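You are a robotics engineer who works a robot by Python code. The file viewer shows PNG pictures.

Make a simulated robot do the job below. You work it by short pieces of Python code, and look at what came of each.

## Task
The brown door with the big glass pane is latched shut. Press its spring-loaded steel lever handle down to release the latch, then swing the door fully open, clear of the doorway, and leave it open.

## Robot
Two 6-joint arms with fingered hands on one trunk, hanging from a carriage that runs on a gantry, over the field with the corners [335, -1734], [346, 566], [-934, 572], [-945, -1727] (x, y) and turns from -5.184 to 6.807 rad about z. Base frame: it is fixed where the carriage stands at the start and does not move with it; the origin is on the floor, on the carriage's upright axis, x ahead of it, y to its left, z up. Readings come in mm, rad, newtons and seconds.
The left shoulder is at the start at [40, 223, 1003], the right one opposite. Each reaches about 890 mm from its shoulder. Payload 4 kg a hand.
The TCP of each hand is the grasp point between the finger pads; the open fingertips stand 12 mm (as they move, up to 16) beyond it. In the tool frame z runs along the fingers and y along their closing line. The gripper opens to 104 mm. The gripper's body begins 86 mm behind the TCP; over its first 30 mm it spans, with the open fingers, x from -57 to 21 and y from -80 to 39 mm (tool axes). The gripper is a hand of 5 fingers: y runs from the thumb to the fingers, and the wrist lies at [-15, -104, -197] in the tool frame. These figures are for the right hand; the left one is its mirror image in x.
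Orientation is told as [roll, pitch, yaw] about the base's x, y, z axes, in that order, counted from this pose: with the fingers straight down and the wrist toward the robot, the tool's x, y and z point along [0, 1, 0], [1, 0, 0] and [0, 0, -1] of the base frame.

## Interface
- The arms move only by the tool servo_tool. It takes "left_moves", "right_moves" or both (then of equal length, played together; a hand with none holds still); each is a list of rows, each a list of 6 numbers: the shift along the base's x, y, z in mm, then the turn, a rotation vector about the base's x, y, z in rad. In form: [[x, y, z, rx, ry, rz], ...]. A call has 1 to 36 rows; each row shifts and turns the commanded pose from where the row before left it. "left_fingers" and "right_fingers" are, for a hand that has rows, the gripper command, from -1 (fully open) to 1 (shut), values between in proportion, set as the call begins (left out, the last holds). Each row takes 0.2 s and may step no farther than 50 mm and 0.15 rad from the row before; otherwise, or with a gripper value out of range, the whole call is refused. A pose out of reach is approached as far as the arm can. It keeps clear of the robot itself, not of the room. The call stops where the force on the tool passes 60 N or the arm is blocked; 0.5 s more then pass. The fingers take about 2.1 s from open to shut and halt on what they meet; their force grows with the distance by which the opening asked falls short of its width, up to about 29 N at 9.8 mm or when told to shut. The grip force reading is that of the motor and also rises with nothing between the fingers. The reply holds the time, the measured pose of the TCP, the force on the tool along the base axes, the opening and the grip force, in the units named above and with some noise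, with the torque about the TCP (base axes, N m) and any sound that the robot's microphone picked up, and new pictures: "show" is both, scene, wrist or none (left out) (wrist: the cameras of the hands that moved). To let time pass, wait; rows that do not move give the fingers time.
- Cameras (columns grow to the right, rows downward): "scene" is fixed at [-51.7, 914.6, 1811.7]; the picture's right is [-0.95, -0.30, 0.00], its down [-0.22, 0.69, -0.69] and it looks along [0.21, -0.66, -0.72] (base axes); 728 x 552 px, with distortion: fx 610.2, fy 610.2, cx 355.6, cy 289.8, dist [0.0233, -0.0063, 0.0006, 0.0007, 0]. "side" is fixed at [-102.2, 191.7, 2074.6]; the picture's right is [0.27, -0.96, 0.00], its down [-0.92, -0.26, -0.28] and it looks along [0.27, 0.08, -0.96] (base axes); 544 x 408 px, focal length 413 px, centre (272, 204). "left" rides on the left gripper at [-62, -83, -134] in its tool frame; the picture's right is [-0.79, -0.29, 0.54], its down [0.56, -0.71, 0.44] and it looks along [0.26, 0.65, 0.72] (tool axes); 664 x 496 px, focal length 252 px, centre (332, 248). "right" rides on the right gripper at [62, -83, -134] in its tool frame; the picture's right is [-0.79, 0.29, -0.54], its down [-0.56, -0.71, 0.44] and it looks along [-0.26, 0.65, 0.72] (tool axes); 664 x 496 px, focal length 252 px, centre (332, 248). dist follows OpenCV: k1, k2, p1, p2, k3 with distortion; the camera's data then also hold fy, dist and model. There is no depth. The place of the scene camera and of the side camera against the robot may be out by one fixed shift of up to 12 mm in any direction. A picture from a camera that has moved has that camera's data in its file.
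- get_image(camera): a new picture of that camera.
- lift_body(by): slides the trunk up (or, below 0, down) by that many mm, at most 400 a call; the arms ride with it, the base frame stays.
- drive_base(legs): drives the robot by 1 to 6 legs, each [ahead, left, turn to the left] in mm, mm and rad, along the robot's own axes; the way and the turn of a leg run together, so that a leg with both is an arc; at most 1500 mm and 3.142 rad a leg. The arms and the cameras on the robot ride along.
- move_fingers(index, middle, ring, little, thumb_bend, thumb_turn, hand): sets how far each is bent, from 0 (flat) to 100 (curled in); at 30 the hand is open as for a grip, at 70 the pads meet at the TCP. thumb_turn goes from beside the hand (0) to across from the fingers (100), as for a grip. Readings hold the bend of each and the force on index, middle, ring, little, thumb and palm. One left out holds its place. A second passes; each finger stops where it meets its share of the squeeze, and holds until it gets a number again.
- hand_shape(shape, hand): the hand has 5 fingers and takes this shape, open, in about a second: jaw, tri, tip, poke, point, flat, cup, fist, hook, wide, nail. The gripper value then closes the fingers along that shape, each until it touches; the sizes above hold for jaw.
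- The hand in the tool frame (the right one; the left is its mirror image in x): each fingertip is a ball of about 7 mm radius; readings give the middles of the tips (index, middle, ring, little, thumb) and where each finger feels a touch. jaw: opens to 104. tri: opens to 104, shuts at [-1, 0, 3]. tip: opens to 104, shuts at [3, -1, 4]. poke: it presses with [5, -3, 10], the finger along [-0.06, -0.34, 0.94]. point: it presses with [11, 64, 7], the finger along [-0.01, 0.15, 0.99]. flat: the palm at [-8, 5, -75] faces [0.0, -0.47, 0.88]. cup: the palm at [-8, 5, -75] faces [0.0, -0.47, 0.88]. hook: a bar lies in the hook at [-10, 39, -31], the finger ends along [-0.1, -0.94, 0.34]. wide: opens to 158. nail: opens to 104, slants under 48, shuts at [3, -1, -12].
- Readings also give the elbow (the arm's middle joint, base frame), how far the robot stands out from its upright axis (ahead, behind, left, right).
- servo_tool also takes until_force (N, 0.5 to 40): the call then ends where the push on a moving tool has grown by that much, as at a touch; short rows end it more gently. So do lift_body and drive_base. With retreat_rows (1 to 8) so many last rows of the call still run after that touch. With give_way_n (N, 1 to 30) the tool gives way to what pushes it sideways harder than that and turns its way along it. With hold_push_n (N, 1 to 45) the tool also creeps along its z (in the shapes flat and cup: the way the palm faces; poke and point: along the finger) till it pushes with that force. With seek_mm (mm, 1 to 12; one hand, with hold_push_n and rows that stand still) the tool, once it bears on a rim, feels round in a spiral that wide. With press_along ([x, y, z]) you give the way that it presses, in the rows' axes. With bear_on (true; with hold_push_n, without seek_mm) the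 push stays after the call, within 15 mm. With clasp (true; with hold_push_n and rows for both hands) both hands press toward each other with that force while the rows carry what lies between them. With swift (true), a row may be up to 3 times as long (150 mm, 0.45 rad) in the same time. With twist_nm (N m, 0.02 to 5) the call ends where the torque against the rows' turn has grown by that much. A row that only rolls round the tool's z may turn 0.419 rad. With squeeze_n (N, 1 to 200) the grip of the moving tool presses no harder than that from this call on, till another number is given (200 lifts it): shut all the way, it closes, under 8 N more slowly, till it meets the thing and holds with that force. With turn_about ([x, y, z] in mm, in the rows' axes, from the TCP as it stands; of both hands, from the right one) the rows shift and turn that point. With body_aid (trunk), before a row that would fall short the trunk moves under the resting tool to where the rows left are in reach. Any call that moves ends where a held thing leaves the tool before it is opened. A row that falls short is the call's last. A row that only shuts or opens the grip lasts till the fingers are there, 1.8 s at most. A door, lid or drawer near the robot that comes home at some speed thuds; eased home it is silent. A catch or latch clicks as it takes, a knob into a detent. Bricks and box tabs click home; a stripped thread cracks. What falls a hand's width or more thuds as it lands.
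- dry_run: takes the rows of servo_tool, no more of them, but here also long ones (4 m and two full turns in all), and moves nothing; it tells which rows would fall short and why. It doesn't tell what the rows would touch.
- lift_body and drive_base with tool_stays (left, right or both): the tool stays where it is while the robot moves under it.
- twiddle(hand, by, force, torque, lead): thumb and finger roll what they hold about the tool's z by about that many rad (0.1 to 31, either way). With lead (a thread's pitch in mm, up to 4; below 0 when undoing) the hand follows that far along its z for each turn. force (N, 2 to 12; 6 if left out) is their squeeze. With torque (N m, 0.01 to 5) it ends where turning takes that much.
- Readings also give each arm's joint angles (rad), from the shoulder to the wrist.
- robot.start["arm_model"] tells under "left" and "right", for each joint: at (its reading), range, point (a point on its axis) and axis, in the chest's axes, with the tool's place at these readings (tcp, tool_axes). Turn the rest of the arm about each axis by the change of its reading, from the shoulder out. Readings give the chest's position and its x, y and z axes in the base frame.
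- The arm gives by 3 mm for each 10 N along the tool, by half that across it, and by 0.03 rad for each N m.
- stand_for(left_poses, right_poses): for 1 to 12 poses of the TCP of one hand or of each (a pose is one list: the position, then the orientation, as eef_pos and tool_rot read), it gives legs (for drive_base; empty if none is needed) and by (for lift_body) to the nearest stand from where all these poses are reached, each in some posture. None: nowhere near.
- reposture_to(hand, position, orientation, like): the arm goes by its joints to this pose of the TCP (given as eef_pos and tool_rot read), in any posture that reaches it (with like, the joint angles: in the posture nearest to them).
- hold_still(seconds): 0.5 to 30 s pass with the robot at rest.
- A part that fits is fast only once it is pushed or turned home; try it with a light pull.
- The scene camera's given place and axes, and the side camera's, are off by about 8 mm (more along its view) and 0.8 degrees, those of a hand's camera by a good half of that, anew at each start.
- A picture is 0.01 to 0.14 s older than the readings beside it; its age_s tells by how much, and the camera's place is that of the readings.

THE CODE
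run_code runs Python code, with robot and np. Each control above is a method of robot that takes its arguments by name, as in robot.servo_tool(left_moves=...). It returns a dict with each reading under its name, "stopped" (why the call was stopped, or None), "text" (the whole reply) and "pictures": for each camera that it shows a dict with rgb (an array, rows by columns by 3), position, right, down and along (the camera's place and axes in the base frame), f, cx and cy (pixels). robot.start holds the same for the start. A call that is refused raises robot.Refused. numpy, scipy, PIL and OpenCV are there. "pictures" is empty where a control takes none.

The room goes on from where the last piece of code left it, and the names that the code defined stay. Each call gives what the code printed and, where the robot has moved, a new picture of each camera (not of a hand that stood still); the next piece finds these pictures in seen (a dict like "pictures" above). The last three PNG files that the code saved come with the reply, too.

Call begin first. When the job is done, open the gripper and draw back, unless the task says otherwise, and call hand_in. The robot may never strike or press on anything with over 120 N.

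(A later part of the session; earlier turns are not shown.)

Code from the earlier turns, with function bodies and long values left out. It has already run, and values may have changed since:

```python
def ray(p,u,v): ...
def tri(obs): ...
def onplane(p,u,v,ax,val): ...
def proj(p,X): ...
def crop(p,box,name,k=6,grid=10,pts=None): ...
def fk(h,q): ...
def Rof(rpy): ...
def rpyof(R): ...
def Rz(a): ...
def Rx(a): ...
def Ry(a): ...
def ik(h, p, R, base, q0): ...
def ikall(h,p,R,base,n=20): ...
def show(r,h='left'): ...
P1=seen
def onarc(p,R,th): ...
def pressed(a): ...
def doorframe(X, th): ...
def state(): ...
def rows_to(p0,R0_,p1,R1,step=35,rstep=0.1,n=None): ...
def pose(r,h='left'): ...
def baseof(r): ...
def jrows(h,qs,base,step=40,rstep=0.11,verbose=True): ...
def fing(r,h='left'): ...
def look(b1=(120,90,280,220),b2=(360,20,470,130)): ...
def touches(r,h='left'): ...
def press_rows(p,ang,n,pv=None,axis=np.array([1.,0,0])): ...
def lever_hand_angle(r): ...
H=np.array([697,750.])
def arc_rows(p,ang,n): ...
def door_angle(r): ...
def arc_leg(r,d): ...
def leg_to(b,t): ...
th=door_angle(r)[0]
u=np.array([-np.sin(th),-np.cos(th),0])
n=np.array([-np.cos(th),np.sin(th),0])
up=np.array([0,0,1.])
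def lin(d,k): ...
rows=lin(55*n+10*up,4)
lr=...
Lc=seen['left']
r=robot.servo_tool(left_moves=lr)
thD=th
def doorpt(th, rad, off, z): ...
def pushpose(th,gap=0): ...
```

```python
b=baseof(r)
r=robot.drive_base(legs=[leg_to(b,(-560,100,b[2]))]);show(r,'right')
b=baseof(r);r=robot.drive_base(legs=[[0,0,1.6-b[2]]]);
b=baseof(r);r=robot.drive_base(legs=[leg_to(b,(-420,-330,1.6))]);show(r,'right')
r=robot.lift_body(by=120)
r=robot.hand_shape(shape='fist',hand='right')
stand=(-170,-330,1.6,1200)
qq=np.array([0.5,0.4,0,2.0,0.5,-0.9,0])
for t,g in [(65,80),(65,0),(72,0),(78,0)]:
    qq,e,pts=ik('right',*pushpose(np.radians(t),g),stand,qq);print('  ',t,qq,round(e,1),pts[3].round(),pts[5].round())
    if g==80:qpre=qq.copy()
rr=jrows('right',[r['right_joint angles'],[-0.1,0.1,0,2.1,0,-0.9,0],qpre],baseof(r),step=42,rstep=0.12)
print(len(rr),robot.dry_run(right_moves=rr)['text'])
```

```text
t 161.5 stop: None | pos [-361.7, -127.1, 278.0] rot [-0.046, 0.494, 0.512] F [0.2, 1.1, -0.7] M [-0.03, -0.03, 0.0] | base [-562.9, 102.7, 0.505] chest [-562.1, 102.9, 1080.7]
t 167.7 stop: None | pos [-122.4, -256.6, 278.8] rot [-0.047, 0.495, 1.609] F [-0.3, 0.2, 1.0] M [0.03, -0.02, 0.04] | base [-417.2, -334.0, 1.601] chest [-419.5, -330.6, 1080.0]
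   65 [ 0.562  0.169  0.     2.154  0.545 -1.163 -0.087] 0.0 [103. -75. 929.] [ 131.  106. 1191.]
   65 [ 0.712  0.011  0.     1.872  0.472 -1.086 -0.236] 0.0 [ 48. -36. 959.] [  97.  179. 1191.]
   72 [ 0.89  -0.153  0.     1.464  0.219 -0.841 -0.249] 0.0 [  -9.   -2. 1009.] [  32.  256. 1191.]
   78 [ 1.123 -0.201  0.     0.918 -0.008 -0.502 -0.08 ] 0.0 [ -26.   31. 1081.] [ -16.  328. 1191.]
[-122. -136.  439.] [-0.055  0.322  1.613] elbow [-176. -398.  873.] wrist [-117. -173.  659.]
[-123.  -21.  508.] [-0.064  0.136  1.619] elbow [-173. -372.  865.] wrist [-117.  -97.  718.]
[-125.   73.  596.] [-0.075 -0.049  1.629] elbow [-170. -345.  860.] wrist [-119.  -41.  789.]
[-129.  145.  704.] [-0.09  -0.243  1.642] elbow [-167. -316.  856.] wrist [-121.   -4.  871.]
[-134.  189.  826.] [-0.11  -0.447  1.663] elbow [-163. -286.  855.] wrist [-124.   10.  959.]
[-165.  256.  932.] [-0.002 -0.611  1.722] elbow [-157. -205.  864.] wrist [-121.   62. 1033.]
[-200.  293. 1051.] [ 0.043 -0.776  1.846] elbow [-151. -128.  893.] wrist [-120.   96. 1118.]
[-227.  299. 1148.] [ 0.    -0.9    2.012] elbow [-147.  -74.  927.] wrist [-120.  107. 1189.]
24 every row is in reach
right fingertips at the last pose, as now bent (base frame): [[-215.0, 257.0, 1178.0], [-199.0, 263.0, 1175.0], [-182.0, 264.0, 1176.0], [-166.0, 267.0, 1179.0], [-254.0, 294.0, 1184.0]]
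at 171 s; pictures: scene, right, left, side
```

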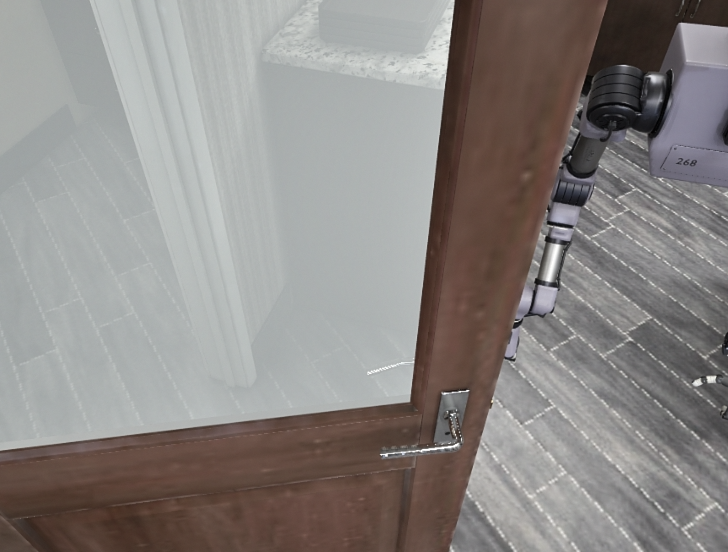

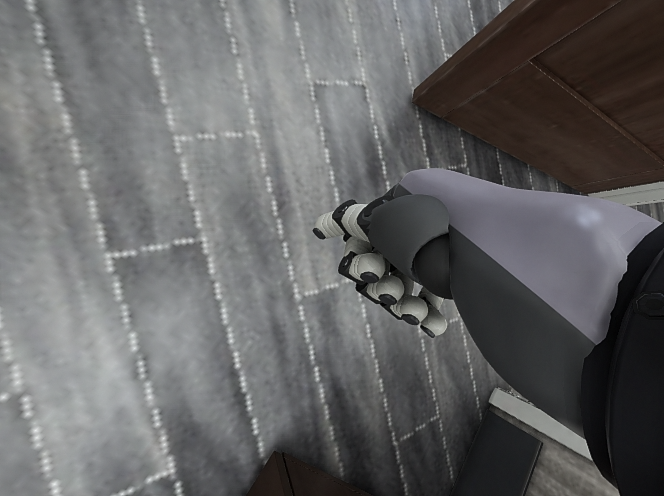

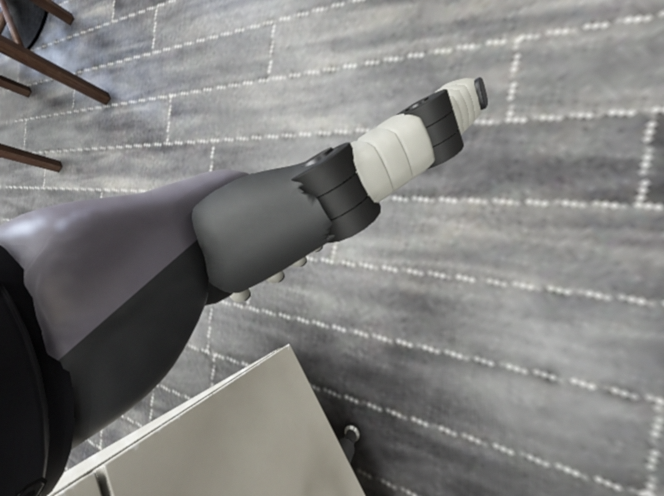

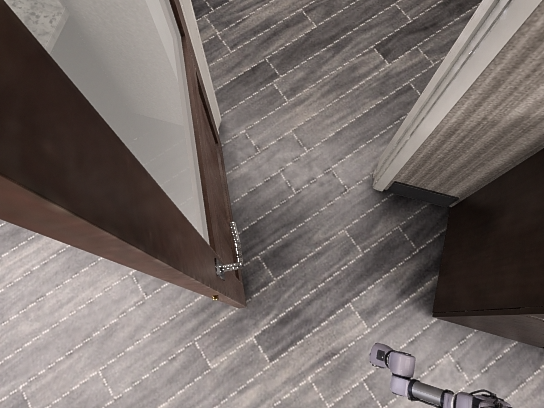

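```python
r=state();fing(r,'right')
pp,RR=pushpose(thD,80);pp=pp+[0,-60,0]
qpre,e,pts=ik('right',pp,RR,stand,qpre);print(qpre,e,pp)
rr=jrows('right',[r['right_joint angles'],[-0.1,0.1,0,2.1,0,-0.9,0],qpre],baseof(r),step=42,rstep=0.12)
d=robot.dry_run(right_moves=rr)['text'];print(d)
if d.startswith('every'):
    r=robot.servo_tool(right_moves=rr);show(r,'right');print(r['right_joint angles'],r['stands out']);fing(r,'right')
```

```text
{'right_opening': 0.0, 'right_grip_force': 0.0, 'right_bend': [94.0, 100.0, 100.0, 100.0, 100.0, 78.0], 'right_finger forces': [0.1, 0.0, 0.0, 0.0, 0.2, 0.1], 'right_fingertips': [[5.9, -13.1, -47.7], [-9.6, -6.8, -56.6], [-25.9, -9.5, -63.0], [-42.3, -11.5, -67.2], [21.5, 31.5, -29.1]]}
[ 0.448  0.227  0.     2.37   0.537 -1.224  0.02 ] 5.232810898405445e-13 [  25.306  237.837 1150.   ]
[-122. -137.  438.] [-0.055  0.323  1.613] elbow [-176. -398.  873.] wrist [-117. -173.  659.]
[-123.  -21.  507.] [-0.064  0.138  1.619] elbow [-173. -372.  865.] wrist [-117.  -98.  717.]
[-125.   73.  596.] [-0.075 -0.048  1.629] elbow [-170. -345.  860.] wrist [-119.  -41.  788.]
[-129.  145.  704.] [-0.09  -0.243  1.642] elbow [-167. -316.  856.] wrist [-121.   -3.  871.]
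[-134.  189.  826.] [-0.11  -0.447  1.663] elbow [-163. -286.  855.] wrist [-124.   10.  959.]
[-163.  237.  941.] [ 0.007 -0.62   1.709] elbow [-150. -219.  862.] wrist [-119.   42. 1041.]
[-199.  251. 1063.] [ 0.055 -0.789  1.838] elbow [-136. -153.  884.] wrist [-118.   53. 1127.]
[-226.  239. 1148.] [ 0.    -0.9    2.013] elbow [-126. -108.  909.] wrist [-119.   47. 1189.]
every row is in reach
right fingertips at the last pose, as now bent (base frame): [[-213.0, 196.0, 1169.0], [-197.0, 200.0, 1180.0], [-179.0, 201.0, 1181.0], [-163.0, 204.0, 1183.0], [-246.0, 227.0, 1193.0]]
t 177.2 stop: None | pos [-226.5, 240.5, 1149.4] rot [-0.007, -0.906, 2.016] F [0.8, -0.5, 0.0] M [0.02, -0.02, -0.03] | base [-417.2, -334.2, 1.601] chest [-418.9, -330.3, 1198.4]
[0.449, 0.227, 0.0, 2.365, 0.536, -1.216, 0.016] [573.0, 168.0, 358.0, 360.0]
{'right_opening': 0.0, 'right_grip_force': 0.1, 'right_bend': [94.0, 100.0, 100.0, 100.0, 100.0, 78.0], 'right_finger forces': [0.0, 0.0, 0.0, 0.0, 0.0, 0.1], 'right_fingertips': [[6.4, -14.0, -48.4], [-9.6, -6.8, -56.6], [-25.9, -9.5, -63.0], [-42.3, -11.5, -67.2], [21.7, 32.2, -29.7]]}
at 177 s; pictures: scene, right, side
```

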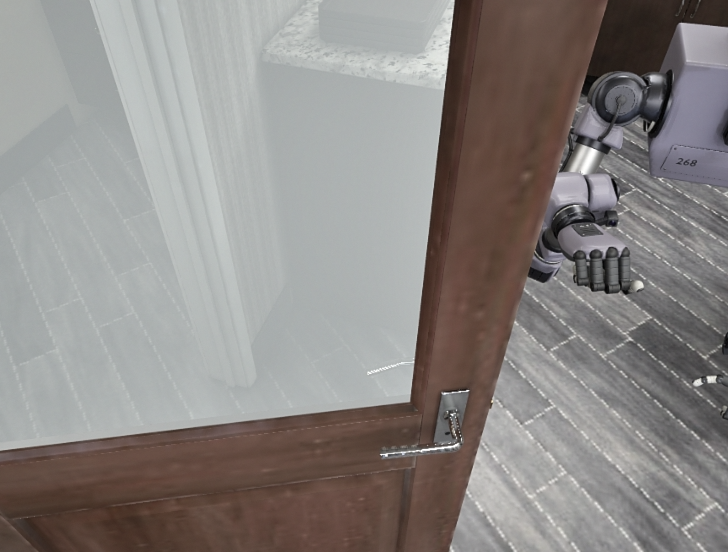

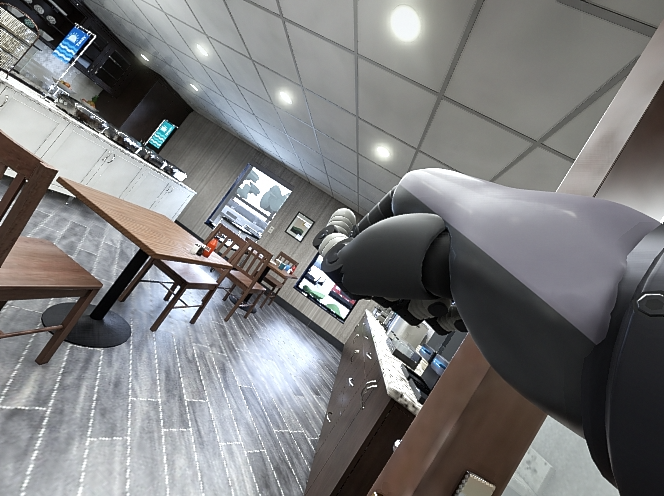

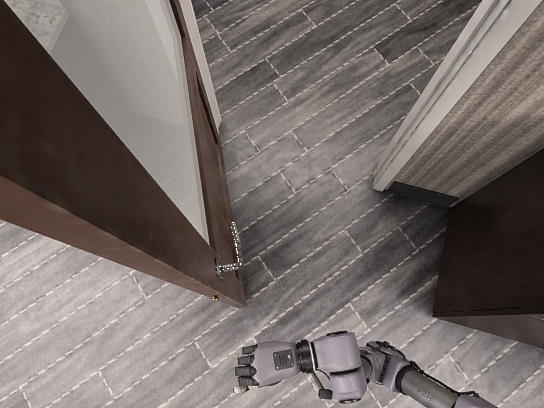

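```python
def pushpose(th,gap=0):
    R=Rz(np.pi-th)@Rof([0,-0.9,0])
    return doorpt(th,820,-45-gap,1150),R
r=robot.drive_base(legs=[leg_to(baseof(r),(-185,-330,1.6))]);show(r,'right')
p,R=pose(r,'right')
r=robot.servo_tool(right_moves=rows_to(p,R,*pushpose(thD,50),step=6),until_force=4);show(r,'right');print(r['right_joint angles'])
```

```text
t 179.2 stop: None | pos [6.1, 239.5, 1149.1] rot [-0.005, -0.905, 2.011] F [-0.3, -0.2, 0.2] M [0.0, 0.0, 0.0] | base [-192.5, -329.7, 1.603] chest [-189.8, -329.2, 1199.7]
t 182.7 stop: None | pos [-5.3, 317.8, 1150.7] rot [0.002, -0.895, 2.009] F [1.4, -0.2, -0.1] M [0.0, 0.01, 0.01] | base [-192.0, -329.7, 1.603] chest [-189.6, -329.2, 1199.7]
[0.606, 0.112, 0.0, 2.086, 0.518, -1.166, -0.134]
at 183 s; pictures: scene, right, left, side
```

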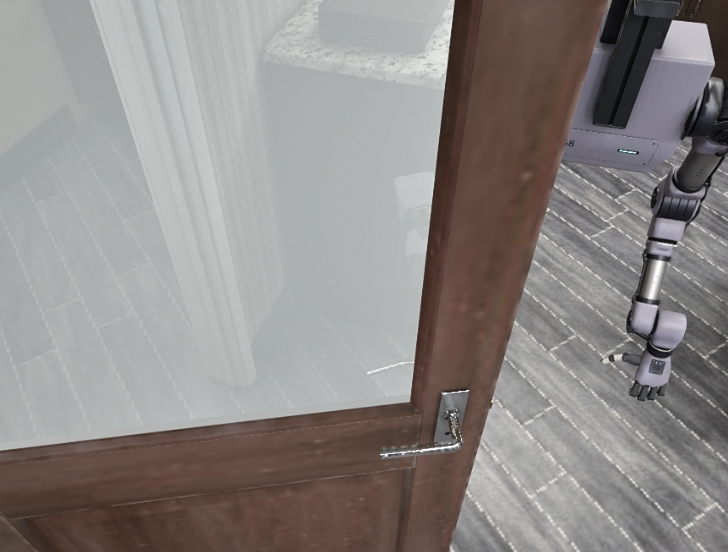

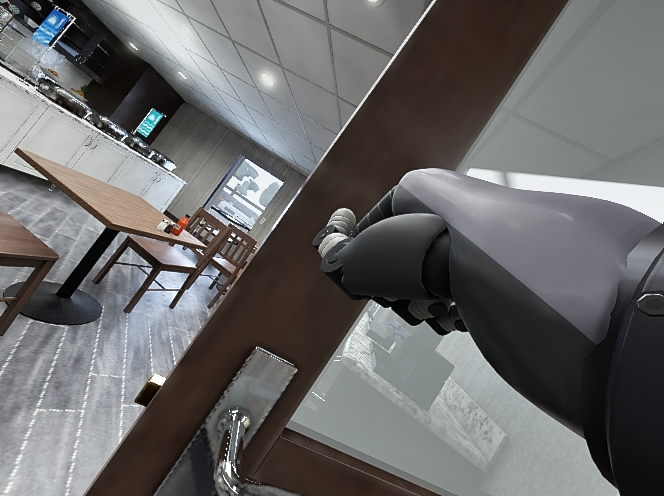

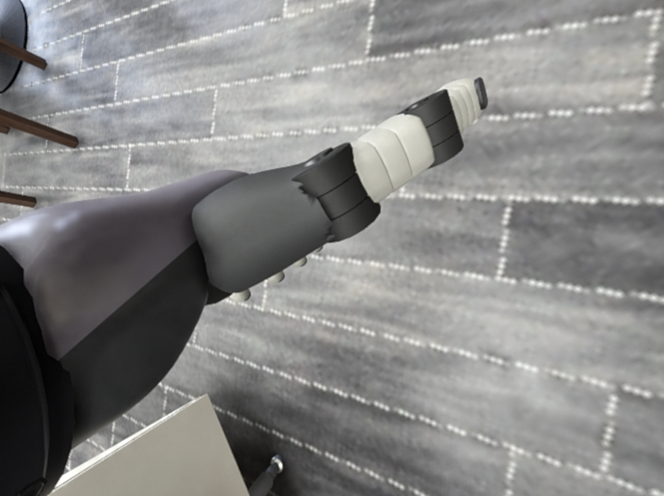

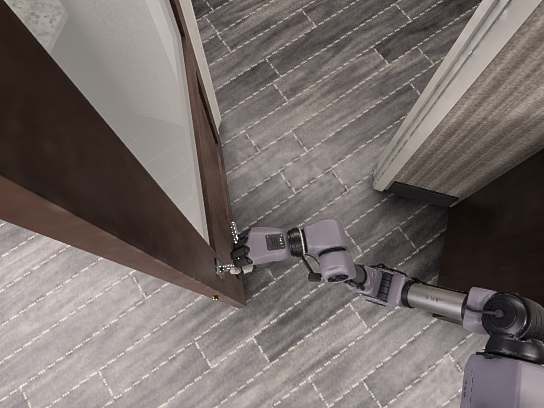

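```python
def rtheta(r):
    p,R=pose(r,'right');d=p[:2]-H;rad=np.linalg.norm(d)
    return np.degrees(np.arctan2(-d[0],-d[1])+np.arcsin(45/rad)).round(1),rad.round(1)
p,R=pose(r,'right')
r=robot.servo_tool(right_moves=rows_to(p,R,*pushpose(thD,-15),step=2)+[[0]*6]*2,until_force=10);show(r,'right');fing(r,'right');touches(r,'right');print(rtheta(r))
if not r['stopped']:
    p,R=pose(r,'right')
    r=robot.servo_tool(right_moves=arc_rows(p,0.1,20)+[[0]*6]*2,until_force=10);show(r,'right');fing(r,'right');touches(r,'right');print(rtheta(r),r['right_joint angles'])
```

```text
t 189.7 stop: None | pos [-34.7, 373.7, 1150.6] rot [-0.002, -0.905, 2.011] F [-0.7, -0.4, -0.5] M [0.01, -0.01, -0.01] | base [-192.0, -329.7, 1.603] chest [-189.5, -329.3, 1199.7]
{'right_opening': 0.0, 'right_grip_force': 0.1, 'right_bend': [94.0, 100.0, 100.0, 100.0, 100.0, 78.0], 'right_finger forces': [0.1, 0.0, 0.1, 0.1, 0.0, 0.0], 'right_fingertips': [[6.4, -14.0, -48.4], [-9.6, -6.8, -56.6], [-25.9, -9.5, -63.0], [-42.3, -11.5, -67.2], [21.7, 32.2, -29.7]]}
touch base: []
(np.float64(65.9), np.float64(822.8))
t 194.3 stop: None | pos [-68.5, 449.4, 1151.0] rot [-0.003, -0.904, 1.91] F [1.1, -0.2, -0.2] M [0.01, -0.01, 0.0] | base [-192.0, -329.7, 1.603] chest [-189.5, -329.3, 1199.7]
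{'right_opening': 0.0, 'right_grip_force': 0.1, 'right_bend': [94.0, 100.0, 100.0, 100.0, 100.0, 78.0], 'right_finger forces': [0.0, 0.0, 0.0, 0.0, 0.0, 0.0], 'right_fingertips': [[6.4, -14.0, -48.4], [-9.6, -6.8, -56.6], [-25.9, -9.5, -63.0], [-42.3, -11.5, -67.2], [21.7, 31.9, -30.7]]}
touch base: []
(np.float64(71.7), np.float64(822.4)) [0.866, -0.143, 0.0, 1.522, 0.251, -0.876, -0.264]
at 194 s; pictures: scene, right, side
```

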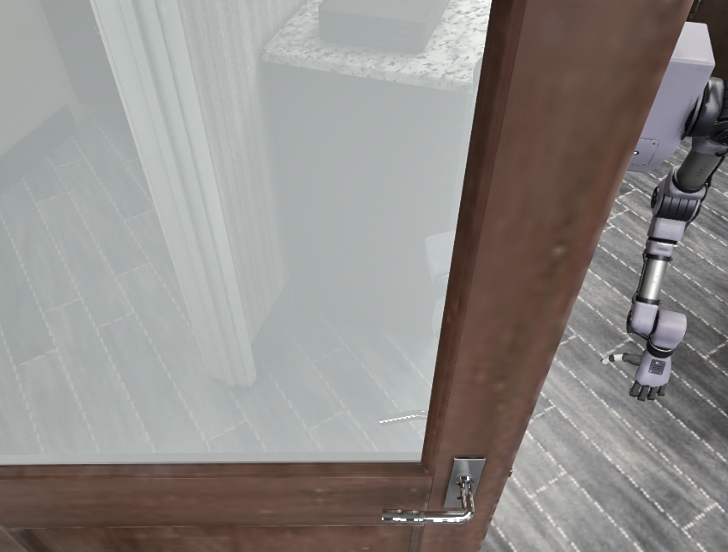

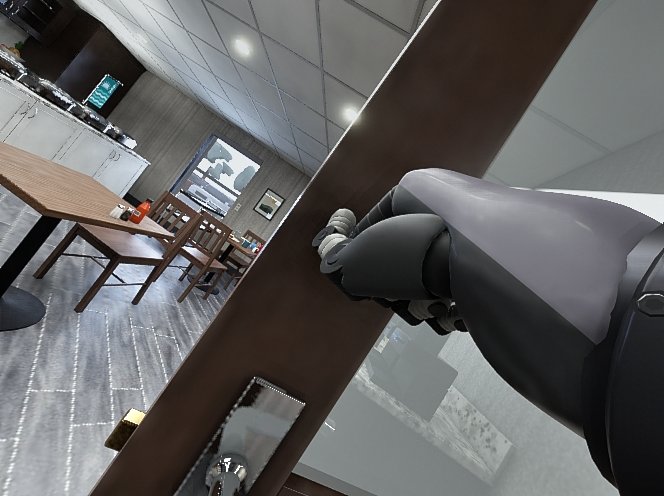

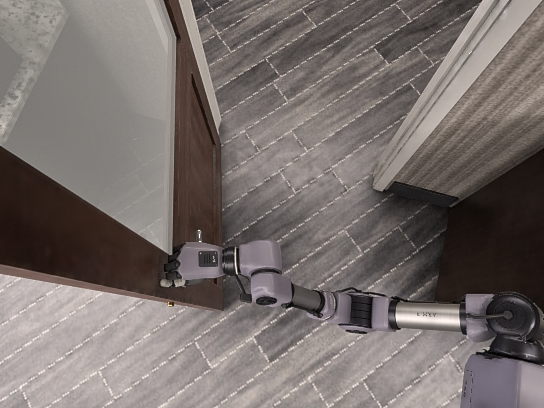

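```python
r=robot.drive_base(legs=[arc_leg(r,0.18)],until_force=9);show(r,'right');fing(r,'right');print(rtheta(r))
th=np.radians(rtheta(r)[0]);b=baseof(r);q=np.array(r['right_joint angles'])
for st in [(-330,20,1.45),(-350,0,1.4)]:
    print(st);qq=q.copy()
    for t in (82,86,90,95,99):
        qq,e,pts=ik('right',*pushpose(np.radians(t)),(*st,b[3]),qq);print('  ',t,qq,round(e,1),pts[3].round())
```

```text
t 203.7 stop: None | pos [-107.2, 591.2, 1151.3] rot [-0.002, -0.903, 1.731] F [0.8, 0.2, 0.1] M [0.01, 0.0, 0.0] | base [-368.1, -152.8, 1.424] chest [-364.2, -152.3, 1200.2]
{'right_opening': 0.0, 'right_grip_force': 0.1, 'right_bend': [94.0, 100.0, 100.0, 100.0, 99.0, 78.0], 'right_finger forces': [0.1, 0.1, 0.0, 0.1, 0.1, 0.0], 'right_fingertips': [[6.4, -14.0, -48.4], [-9.6, -6.8, -56.6], [-25.9, -9.5, -63.0], [-42.3, -11.5, -67.2], [21.5, 30.6, -29.7]]}
(np.float64(82.0), np.float64(819.7))
(-330, 20, 1.45)
   82 [ 0.541 -0.348  0.     2.256  0.067 -1.3   -0.317] 0.0 [-197.  238.  939.]
   86 [ 0.614 -0.399  0.     2.034 -0.059 -1.126 -0.297] 0.0 [-212.  255.  958.]
   90 [ 0.704 -0.399  0.     1.785 -0.181 -0.947 -0.194] 0.0 [-209.  276.  978.]
   95 [ 0.85  -0.362  0.     1.413 -0.37  -0.727  0.045] 0.0 [-193.  307. 1011.]
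   99 [ 1.008 -0.314  0.     1.028 -0.614 -0.547  0.376] 0.0 [-174.  337. 1051.]
(-350, 0, 1.4)
   82 [ 0.587 -0.309  0.     2.144  0.132 -1.244 -0.304] 0.0 [-191.  223.  944.]
   86 [ 0.666 -0.367  0.     1.918  0.    -1.073 -0.286] 0.0 [-207.  242.  966.]
   90 [ 0.764 -0.376  0.     1.658 -0.128 -0.89  -0.187] 0.0 [-207.  263.  990.]
   95 [ 0.926 -0.35   0.     1.254 -0.337 -0.65   0.065] 0.0 [-193.  294. 1030.]
   99 [ 1.116 -0.305  0.     0.788 -0.675 -0.429  0.499] 0.0 [-173.  323. 1083.]
at 204 s; pictures: scene, right, left, side
```

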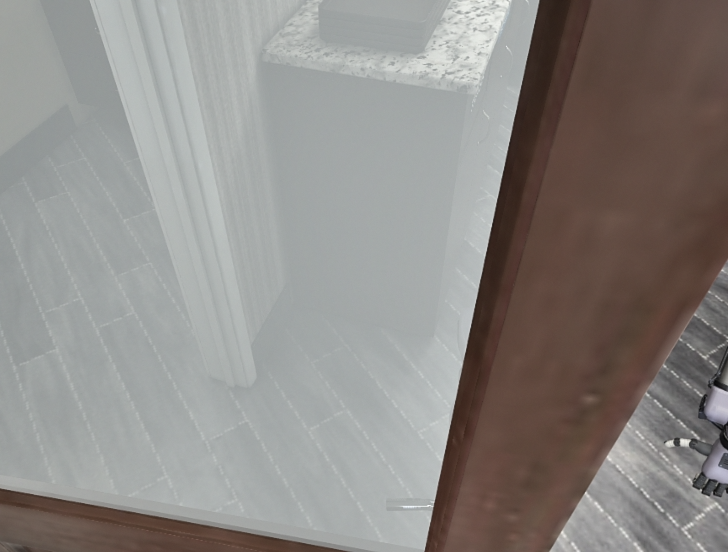

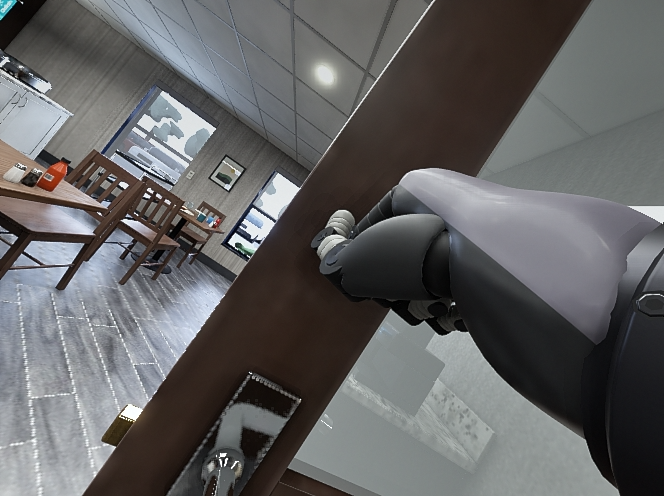

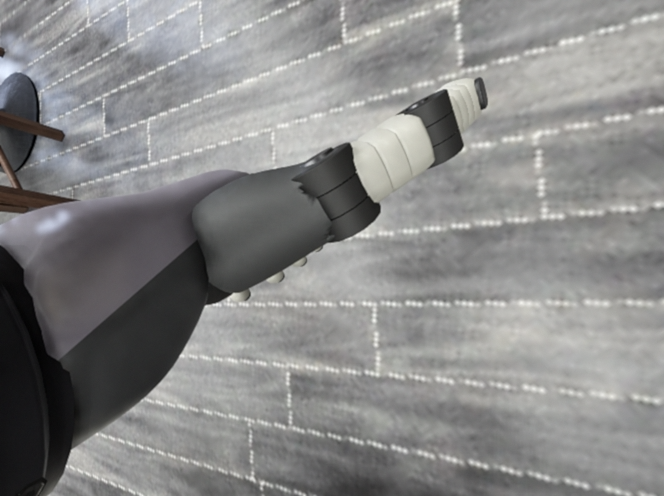

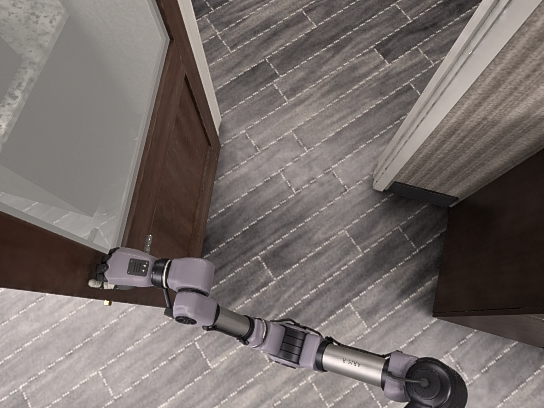

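```python
r=robot.drive_base(legs=[leg_to(baseof(r),(-450,30,1.4))],tool_stays='right');show(r,'right');print(rtheta(r),r['right_joint angles'])
p,R=pose(r,'right')
print(robot.dry_run(right_moves=arc_rows(p,0.22,22))['text'].split('\n')[0])
for i in range(2):
    p,R=pose(r,'right')
    r=robot.servo_tool(right_moves=arc_rows(p,0.105,34)+[[0]*6]*2,until_force=6);show(r,'right');fing(r,'right');touches(r,'right');print(rtheta(r),r['right_joint angles'])
    if r['stopped'] or np.linalg.norm(r['right_force'])>4: break
```

```text
t 208.4 stop: None | pos [-104.3, 591.4, 1150.2] rot [-0.003, -0.906, 1.728] F [0.5, 0.8, 0.0] M [0.0, 0.04, 0.0] | base [-449.5, 28.7, 1.399] chest [-449.8, 28.6, 1199.6]
(np.float64(82.0), np.float64(816.8)) [0.522, 0.243, 0.0, 2.196, 0.494, -1.133, -0.005]
every row is in reach
t 215.8 stop: None | pos [-117.9, 675.6, 1149.6] rot [-0.003, -0.909, 1.623] F [-0.4, -0.1, 0.5] M [0.0, -0.02, 0.03] | base [-449.5, 28.8, 1.399] chest [-449.7, 28.5, 1199.6]
{'right_opening': 0.0, 'right_grip_force': 0.1, 'right_bend': [94.0, 100.0, 100.0, 100.0, 98.0, 78.0], 'right_finger forces': [0.0, 0.0, 0.0, 0.0, 0.0, 0.1], 'right_fingertips': [[6.4, -14.0, -48.4], [-9.6, -6.8, -56.6], [-25.9, -9.5, -63.0], [-42.3, -11.5, -67.2], [21.7, 31.2, -27.9]]}
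touch base: []
(np.float64(87.9), np.float64(818.3)) [0.684, -0.021, 0.0, 1.901, 0.241, -1.044, -0.145]
t 223.2 stop: None | pos [-120.5, 761.2, 1150.8] rot [-0.005, -0.905, 1.515] F [-1.1, 0.1, -0.4] M [0.0, -0.02, -0.01] | base [-449.5, 28.8, 1.399] chest [-449.8, 28.5, 1199.6]
{'right_opening': 0.0, 'right_grip_force': 0.0, 'right_bend': [94.0, 100.0, 100.0, 100.0, 97.0, 78.0], 'right_finger forces': [0.0, 0.1, 0.1, 0.0, 0.1, 0.1], 'right_fingertips': [[5.4, -14.9, -47.7], [-9.6, -6.8, -56.6], [-25.9, -9.5, -63.0], [-42.3, -11.5, -67.2], [23.0, 30.1, -27.5]]}
touch base: []
(np.float64(93.9), np.float64(817.6)) [0.852, -0.12, 0.0, 1.517, 0.028, -0.824, -0.101]
at 223 s; pictures: scene, right, left, side
```

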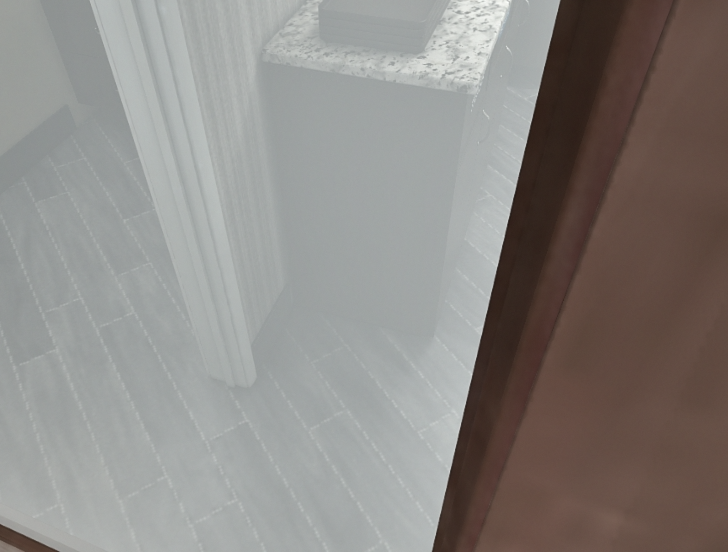

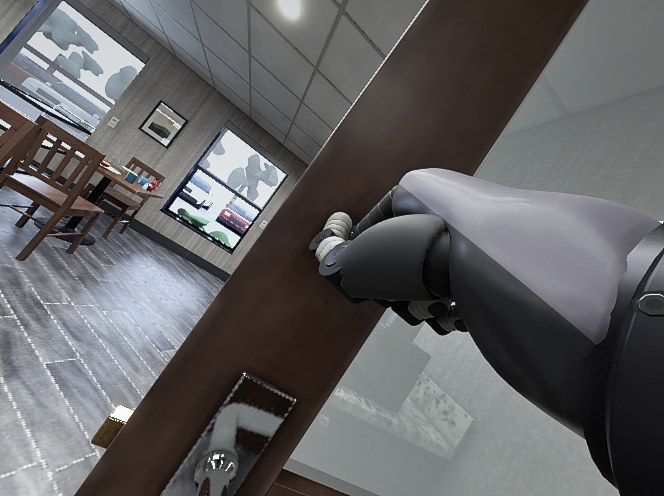

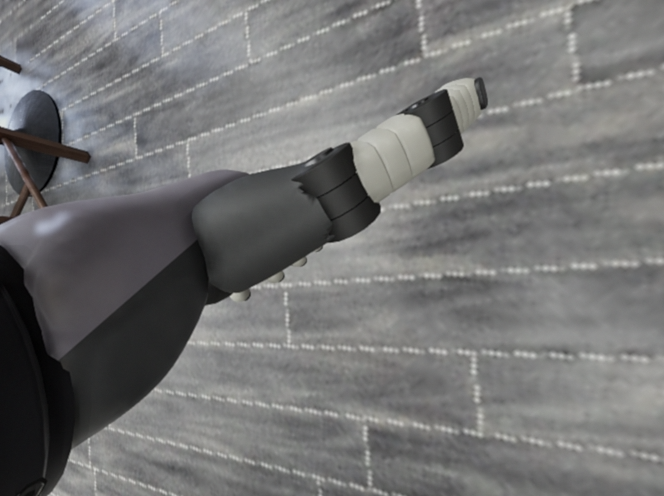

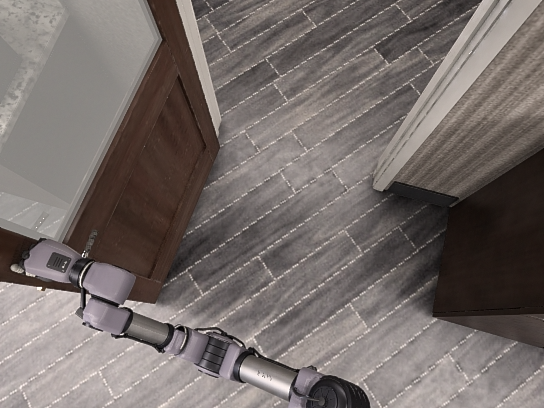

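```python
print('scene camera in right picture',proj(seen['right'],[-51.7,914.6,1811.7]))
r=robot.drive_base(legs=[leg_to(baseof(r),(-550,290,1.17))],tool_stays='right');show(r,'right');print(rtheta(r),r['right_joint angles'])
p,R=pose(r,'right')
print(robot.dry_run(right_moves=arc_rows(p,0.22,22))['text'].split('\n')[0])
for i in range(1):
    p,R=pose(r,'right')
    r=robot.servo_tool(right_moves=arc_rows(p,0.105,34)+[[0]*6]*2,until_force=6);show(r,'right');fing(r,'right');touches(r,'right');print(rtheta(r),r['right_joint angles'])
```

```text
scene camera in right picture [588.42  -82.494]
t 229.6 stop: None | pos [-119.8, 761.6, 1151.5] rot [-0.002, -0.909, 1.512] F [0.7, 0.0, 0.6] M [0.01, 0.02, 0.01] | base [-549.0, 292.4, 1.172] chest [-548.8, 290.2, 1200.2]
(np.float64(94.0), np.float64(816.9)) [0.524, 0.094, 0.0, 2.246, 0.414, -1.215, -0.07]
every row is in reach
t 237.0 stop: None | pos [-114.8, 846.9, 1150.4] rot [0.0, -0.91, 1.402] F [-0.7, -0.5, 1.1] M [0.02, -0.02, -0.02] | base [-549.0, 292.5, 1.172] chest [-548.8, 290.2, 1200.2]
{'right_opening': 0.0, 'right_grip_force': 0.1, 'right_bend': [100.0, 100.0, 100.0, 100.0, 86.0, 86.0], 'right_finger forces': [0.1, 0.0, 0.0, 0.0, 0.1, 0.0], 'right_fingertips': [[7.4, -5.0, -57.5], [-9.6, -6.8, -56.6], [-25.9, -9.5, -63.0], [-42.3, -11.5, -67.2], [19.5, 17.2, -19.0]]}
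touch base: []
(np.float64(100.0), np.float64(817.6)) [0.667, -0.133, 0.0, 1.946, 0.166, -1.082, -0.185]
at 237 s; pictures: scene, right, left, side
```

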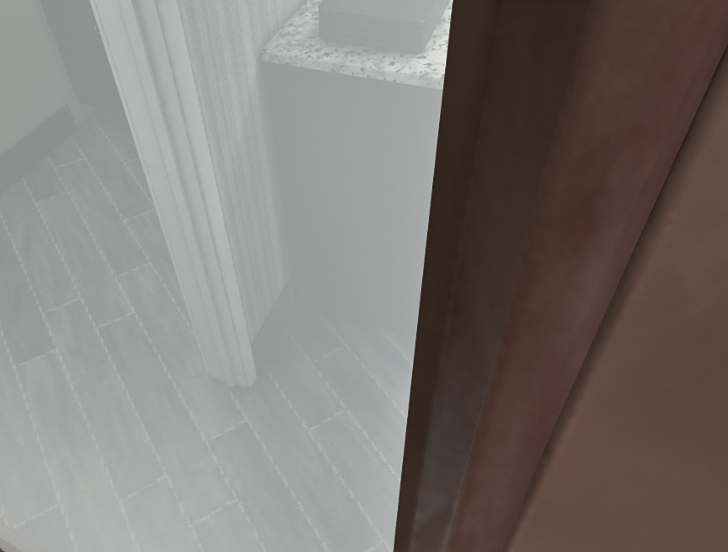

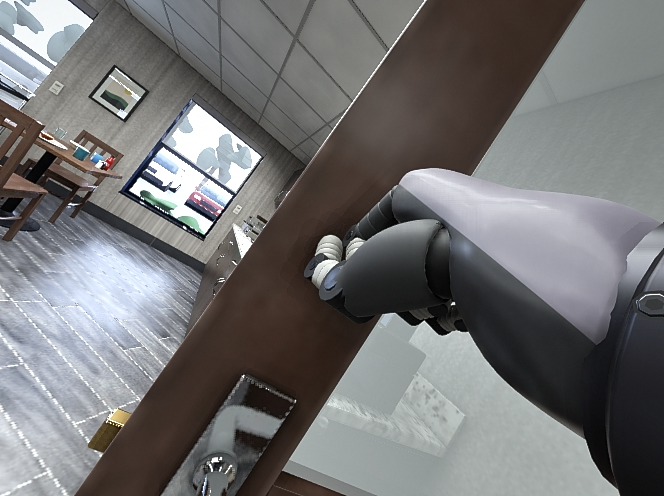

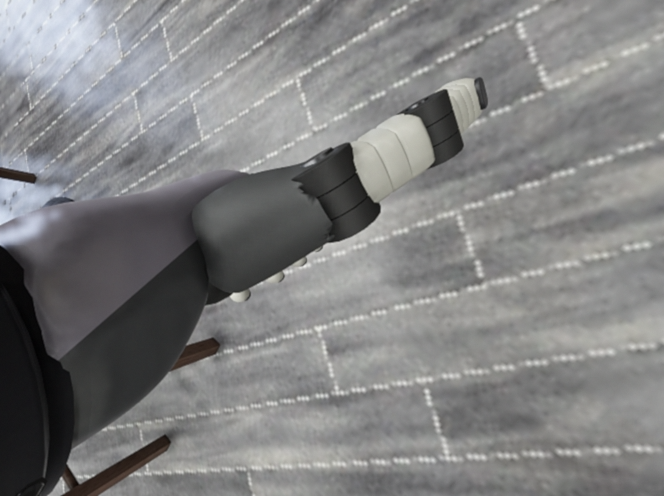

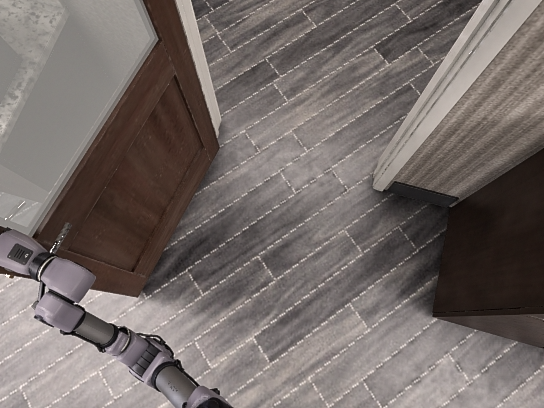

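```python
p,R=pose(r,'right')
r=robot.servo_tool(right_moves=arc_rows(p,0.105,34)+[[0]*6]*2,until_force=6);show(r,'right');fing(r,'right');touches(r,'right');print(rtheta(r),r['right_joint angles'])
```

```text
t 238.7 stop: stopped in row 6 (right hand): the force on the tool changed by as much as was asked; the commanded pose now lies on the row's line, as far along as the tool got | pos [-114.2, 855.3, 1152.1] rot [0.001, -0.912, 1.394] F [-0.1, -2.4, 0.4] M [0.07, 0.01, 0.03] | base [-549.0, 292.5, 1.172] chest [-548.8, 290.0, 1200.2]
{'right_opening': 0.0, 'right_grip_force': 0.1, 'right_bend': [100.0, 100.0, 100.0, 100.0, 86.0, 85.0], 'right_finger forces': [0.0, 0.0, 0.0, 0.1, 3.3, 0.0], 'right_fingertips': [[7.4, -5.0, -57.5], [-9.6, -6.8, -56.6], [-25.9, -9.5, -63.0], [-42.3, -11.5, -67.2], [18.5, 17.6, -19.5]], 'right_touch': [None, None, None, None, [15.9, 23.4, -12.5]]}
touch base: [None, None, None, None, [-129.0, 862.0, 1178.0]]
(np.float64(100.5), np.float64(818.0)) [0.679, -0.145, 0.0, 1.915, 0.15, -1.059, -0.188]
at 239 s; pictures: scene, right, side
```

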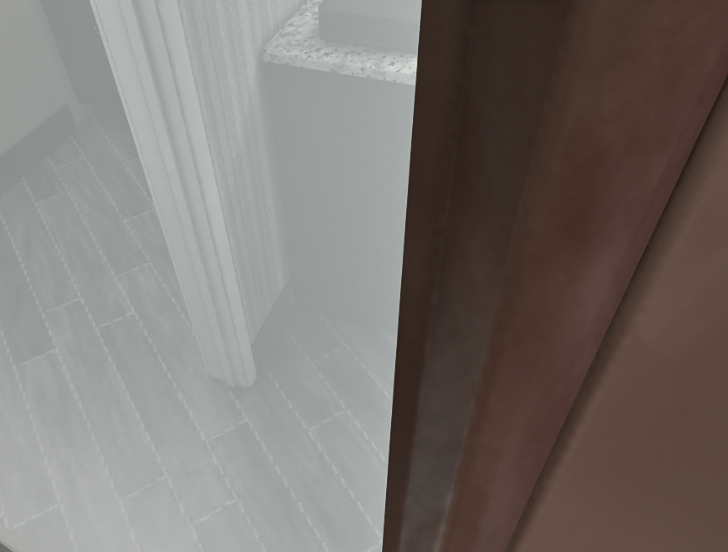

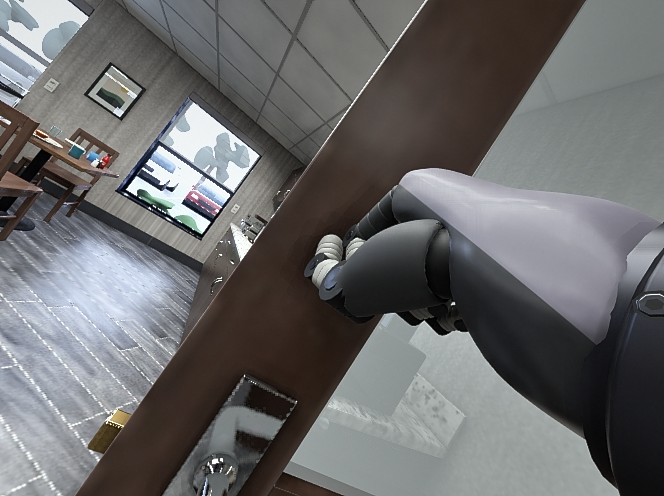

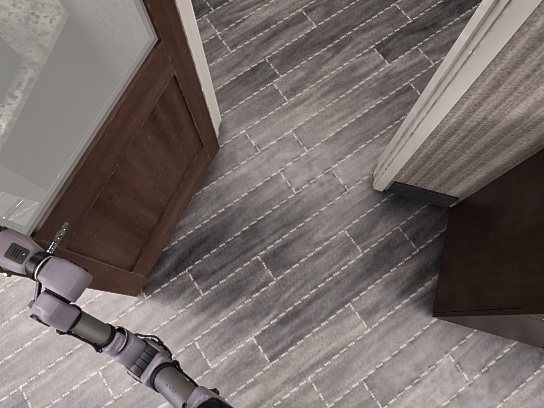

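```python
def edge_u(pic,v=300):
    row=pic['rgb'][v].astype(float).mean(1);return int(np.argmax(row<90))
e0=edge_u(robot.get_image(camera='scene')['pictures']['scene'])
p,R=pose(r,'right')
r=robot.servo_tool(right_moves=arc_rows(p,0.012,20)+[[0]*6]*2,until_force=7);show(r,'right');fing(r,'right');print(rtheta(r))
e1=edge_u(robot.get_image(camera='scene')['pictures']['scene']);print('door edge px',e0,e1)
```

```text
t 240.6 stop: stopped in row 7 (right hand): the force on the tool changed by as much as was asked; the commanded pose now lies on the row's line, as far along as the tool got | pos [-114.1, 855.2, 1152.3] rot [-0.007, -0.917, 1.4] F [-1.9, -4.6, 0.0] M [0.15, -0.04, 0.11] | base [-549.0, 292.6, 1.172] chest [-549.0, 289.9, 1200.2]
{'right_opening': 0.0, 'right_grip_force': 0.1, 'right_bend': [100.0, 100.0, 100.0, 100.0, 85.0, 86.0], 'right_finger forces': [0.0, 0.0, 0.0, 0.1, 5.2, 0.0], 'right_fingertips': [[7.4, -5.0, -57.5], [-9.6, -6.8, -56.6], [-25.9, -9.5, -63.0], [-42.3, -11.5, -67.2], [18.5, 17.6, -19.5]], 'right_touch': [None, None, None, None, [15.3, 24.5, -12.2]]}
(np.float64(100.5), np.float64(817.9))
door edge px 400 400
at 241 s; pictures: scene, side
```

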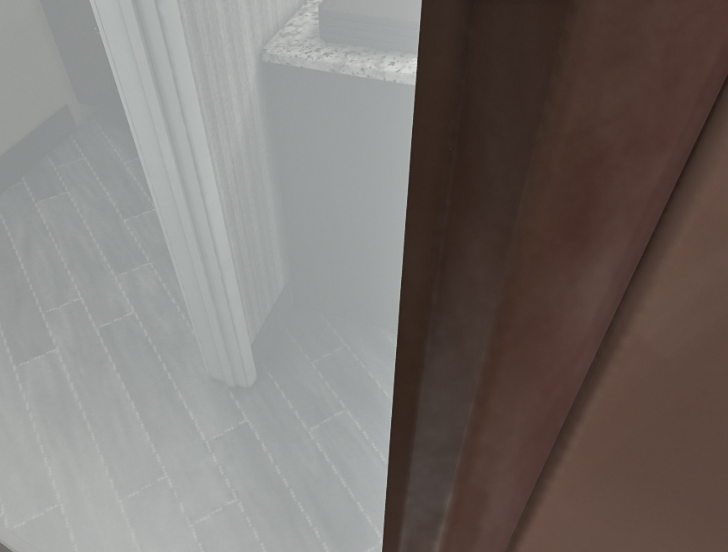

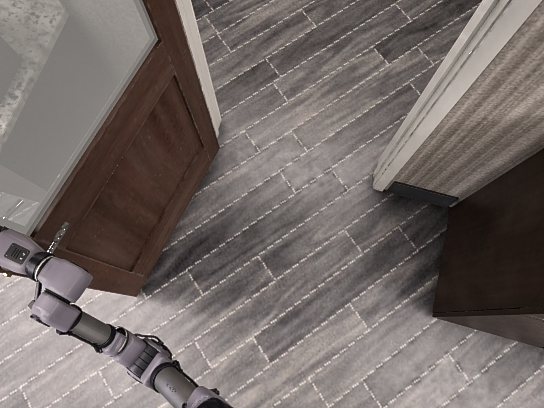

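```python
th=np.radians(100.5);n=np.array([-np.cos(th),np.sin(th),0])
r=robot.servo_tool(right_moves=lin(-8*n,8)+lin(-60*n,6));show(r,'right');fing(r,'right')
r=robot.drive_base(legs=[leg_to(baseof(r),(-520,0,baseof(r)[2]))]);show(r,'right')
r=robot.hand_shape(shape='jaw',hand='right')
r=robot.hand_shape(shape='jaw',hand='left')
r=robot.servo_tool(left_moves=[[0]*6]*6,right_moves=[[0]*6]*6,left_fingers=-1,right_fingers=-1)
e2=edge_u(robot.get_image(camera='scene')['pictures']['scene'])
r=robot.hold_still(seconds=8);show(r,'right');fing(r,'right');print(r['left_opening'],r['right_opening'])
e3=edge_u(robot.get_image(camera='scene')['pictures']['scene']);print('door edge px',e1,e2,e3)
si=robot.get_image(camera='side')['pictures']['side']
c=onplane(si,137,296,2,8);d=c[:2]-H;print(c,np.degrees(np.arctan2(-d[0],-d[1])+np.arcsin(45/np.linalg.norm(d))))
```

```text
t 243.8 stop: None | pos [-125.0, 788.3, 1151.1] rot [0.003, -0.913, 1.379] F [-0.2, -0.2, 1.0] M [0.01, 0.01, 0.05] | base [-549.0, 292.5, 1.172] chest [-548.8, 290.2, 1200.2]
{'right_opening': 0.0, 'right_grip_force': 0.0, 'right_bend': [100.0, 100.0, 100.0, 100.0, 86.0, 85.0], 'right_finger forces': [0.0, 0.0, 0.0, 0.0, 0.0, 0.0], 'right_fingertips': [[6.7, -5.0, -58.2], [-9.6, -6.8, -56.6], [-25.9, -9.5, -63.0], [-42.3, -11.5, -67.2], [20.0, 18.5, -20.1]]}
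t 246.1 stop: None | pos [-97.7, 496.5, 1150.5] rot [0.005, -0.911, 1.378] F [-0.6, -0.3, -0.2] M [0.0, -0.03, 0.02] | base [-520.7, -5.6, 1.176] chest [-521.9, -1.6, 1199.6]
t 257.4 stop: None | pos [-97.7, 496.2, 1150.6] rot [0.005, -0.911, 1.378] F [-0.6, 0.3, 0.4] M [-0.03, 0.02, 0.03] | base [-520.7, -6.1, 1.176] chest [-521.9, -1.9, 1199.6]
{'right_opening': 103.9, 'right_grip_force': 0.0, 'right_bend': [30.0, 30.0, 30.0, 30.0, 30.0, 98.0], 'right_finger forces': [0.1, 0.0, 0.0, 0.0, 0.0, 0.0], 'right_fingertips': [[11.3, 57.7, 2.8], [-10.5, 58.4, 3.7], [-31.2, 59.2, 0.0], [-55.5, 53.6, -17.5], [-0.6, -58.6, 1.5]]}
100.4 103.9
door edge px 400 400 400
[-156.1  862.6    8. ] 100.51662715624335
at 257 s; pictures: scene, right, left, side
```

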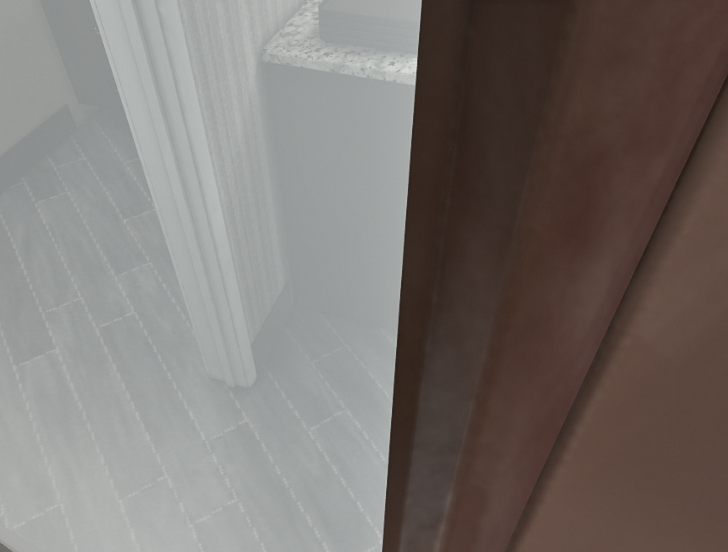

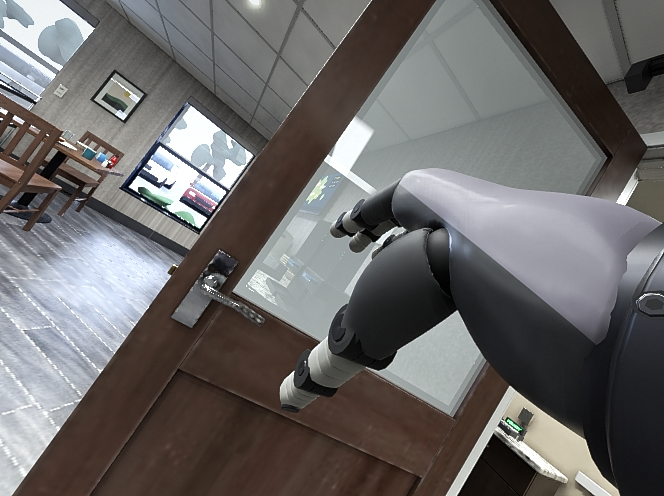

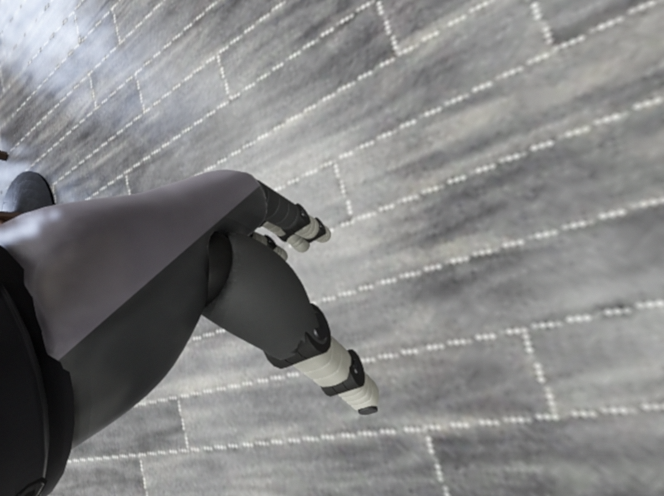

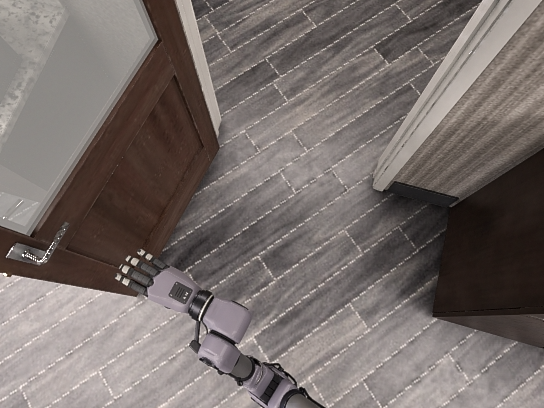

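Request:
hand_in()

```text
Handed in.
```

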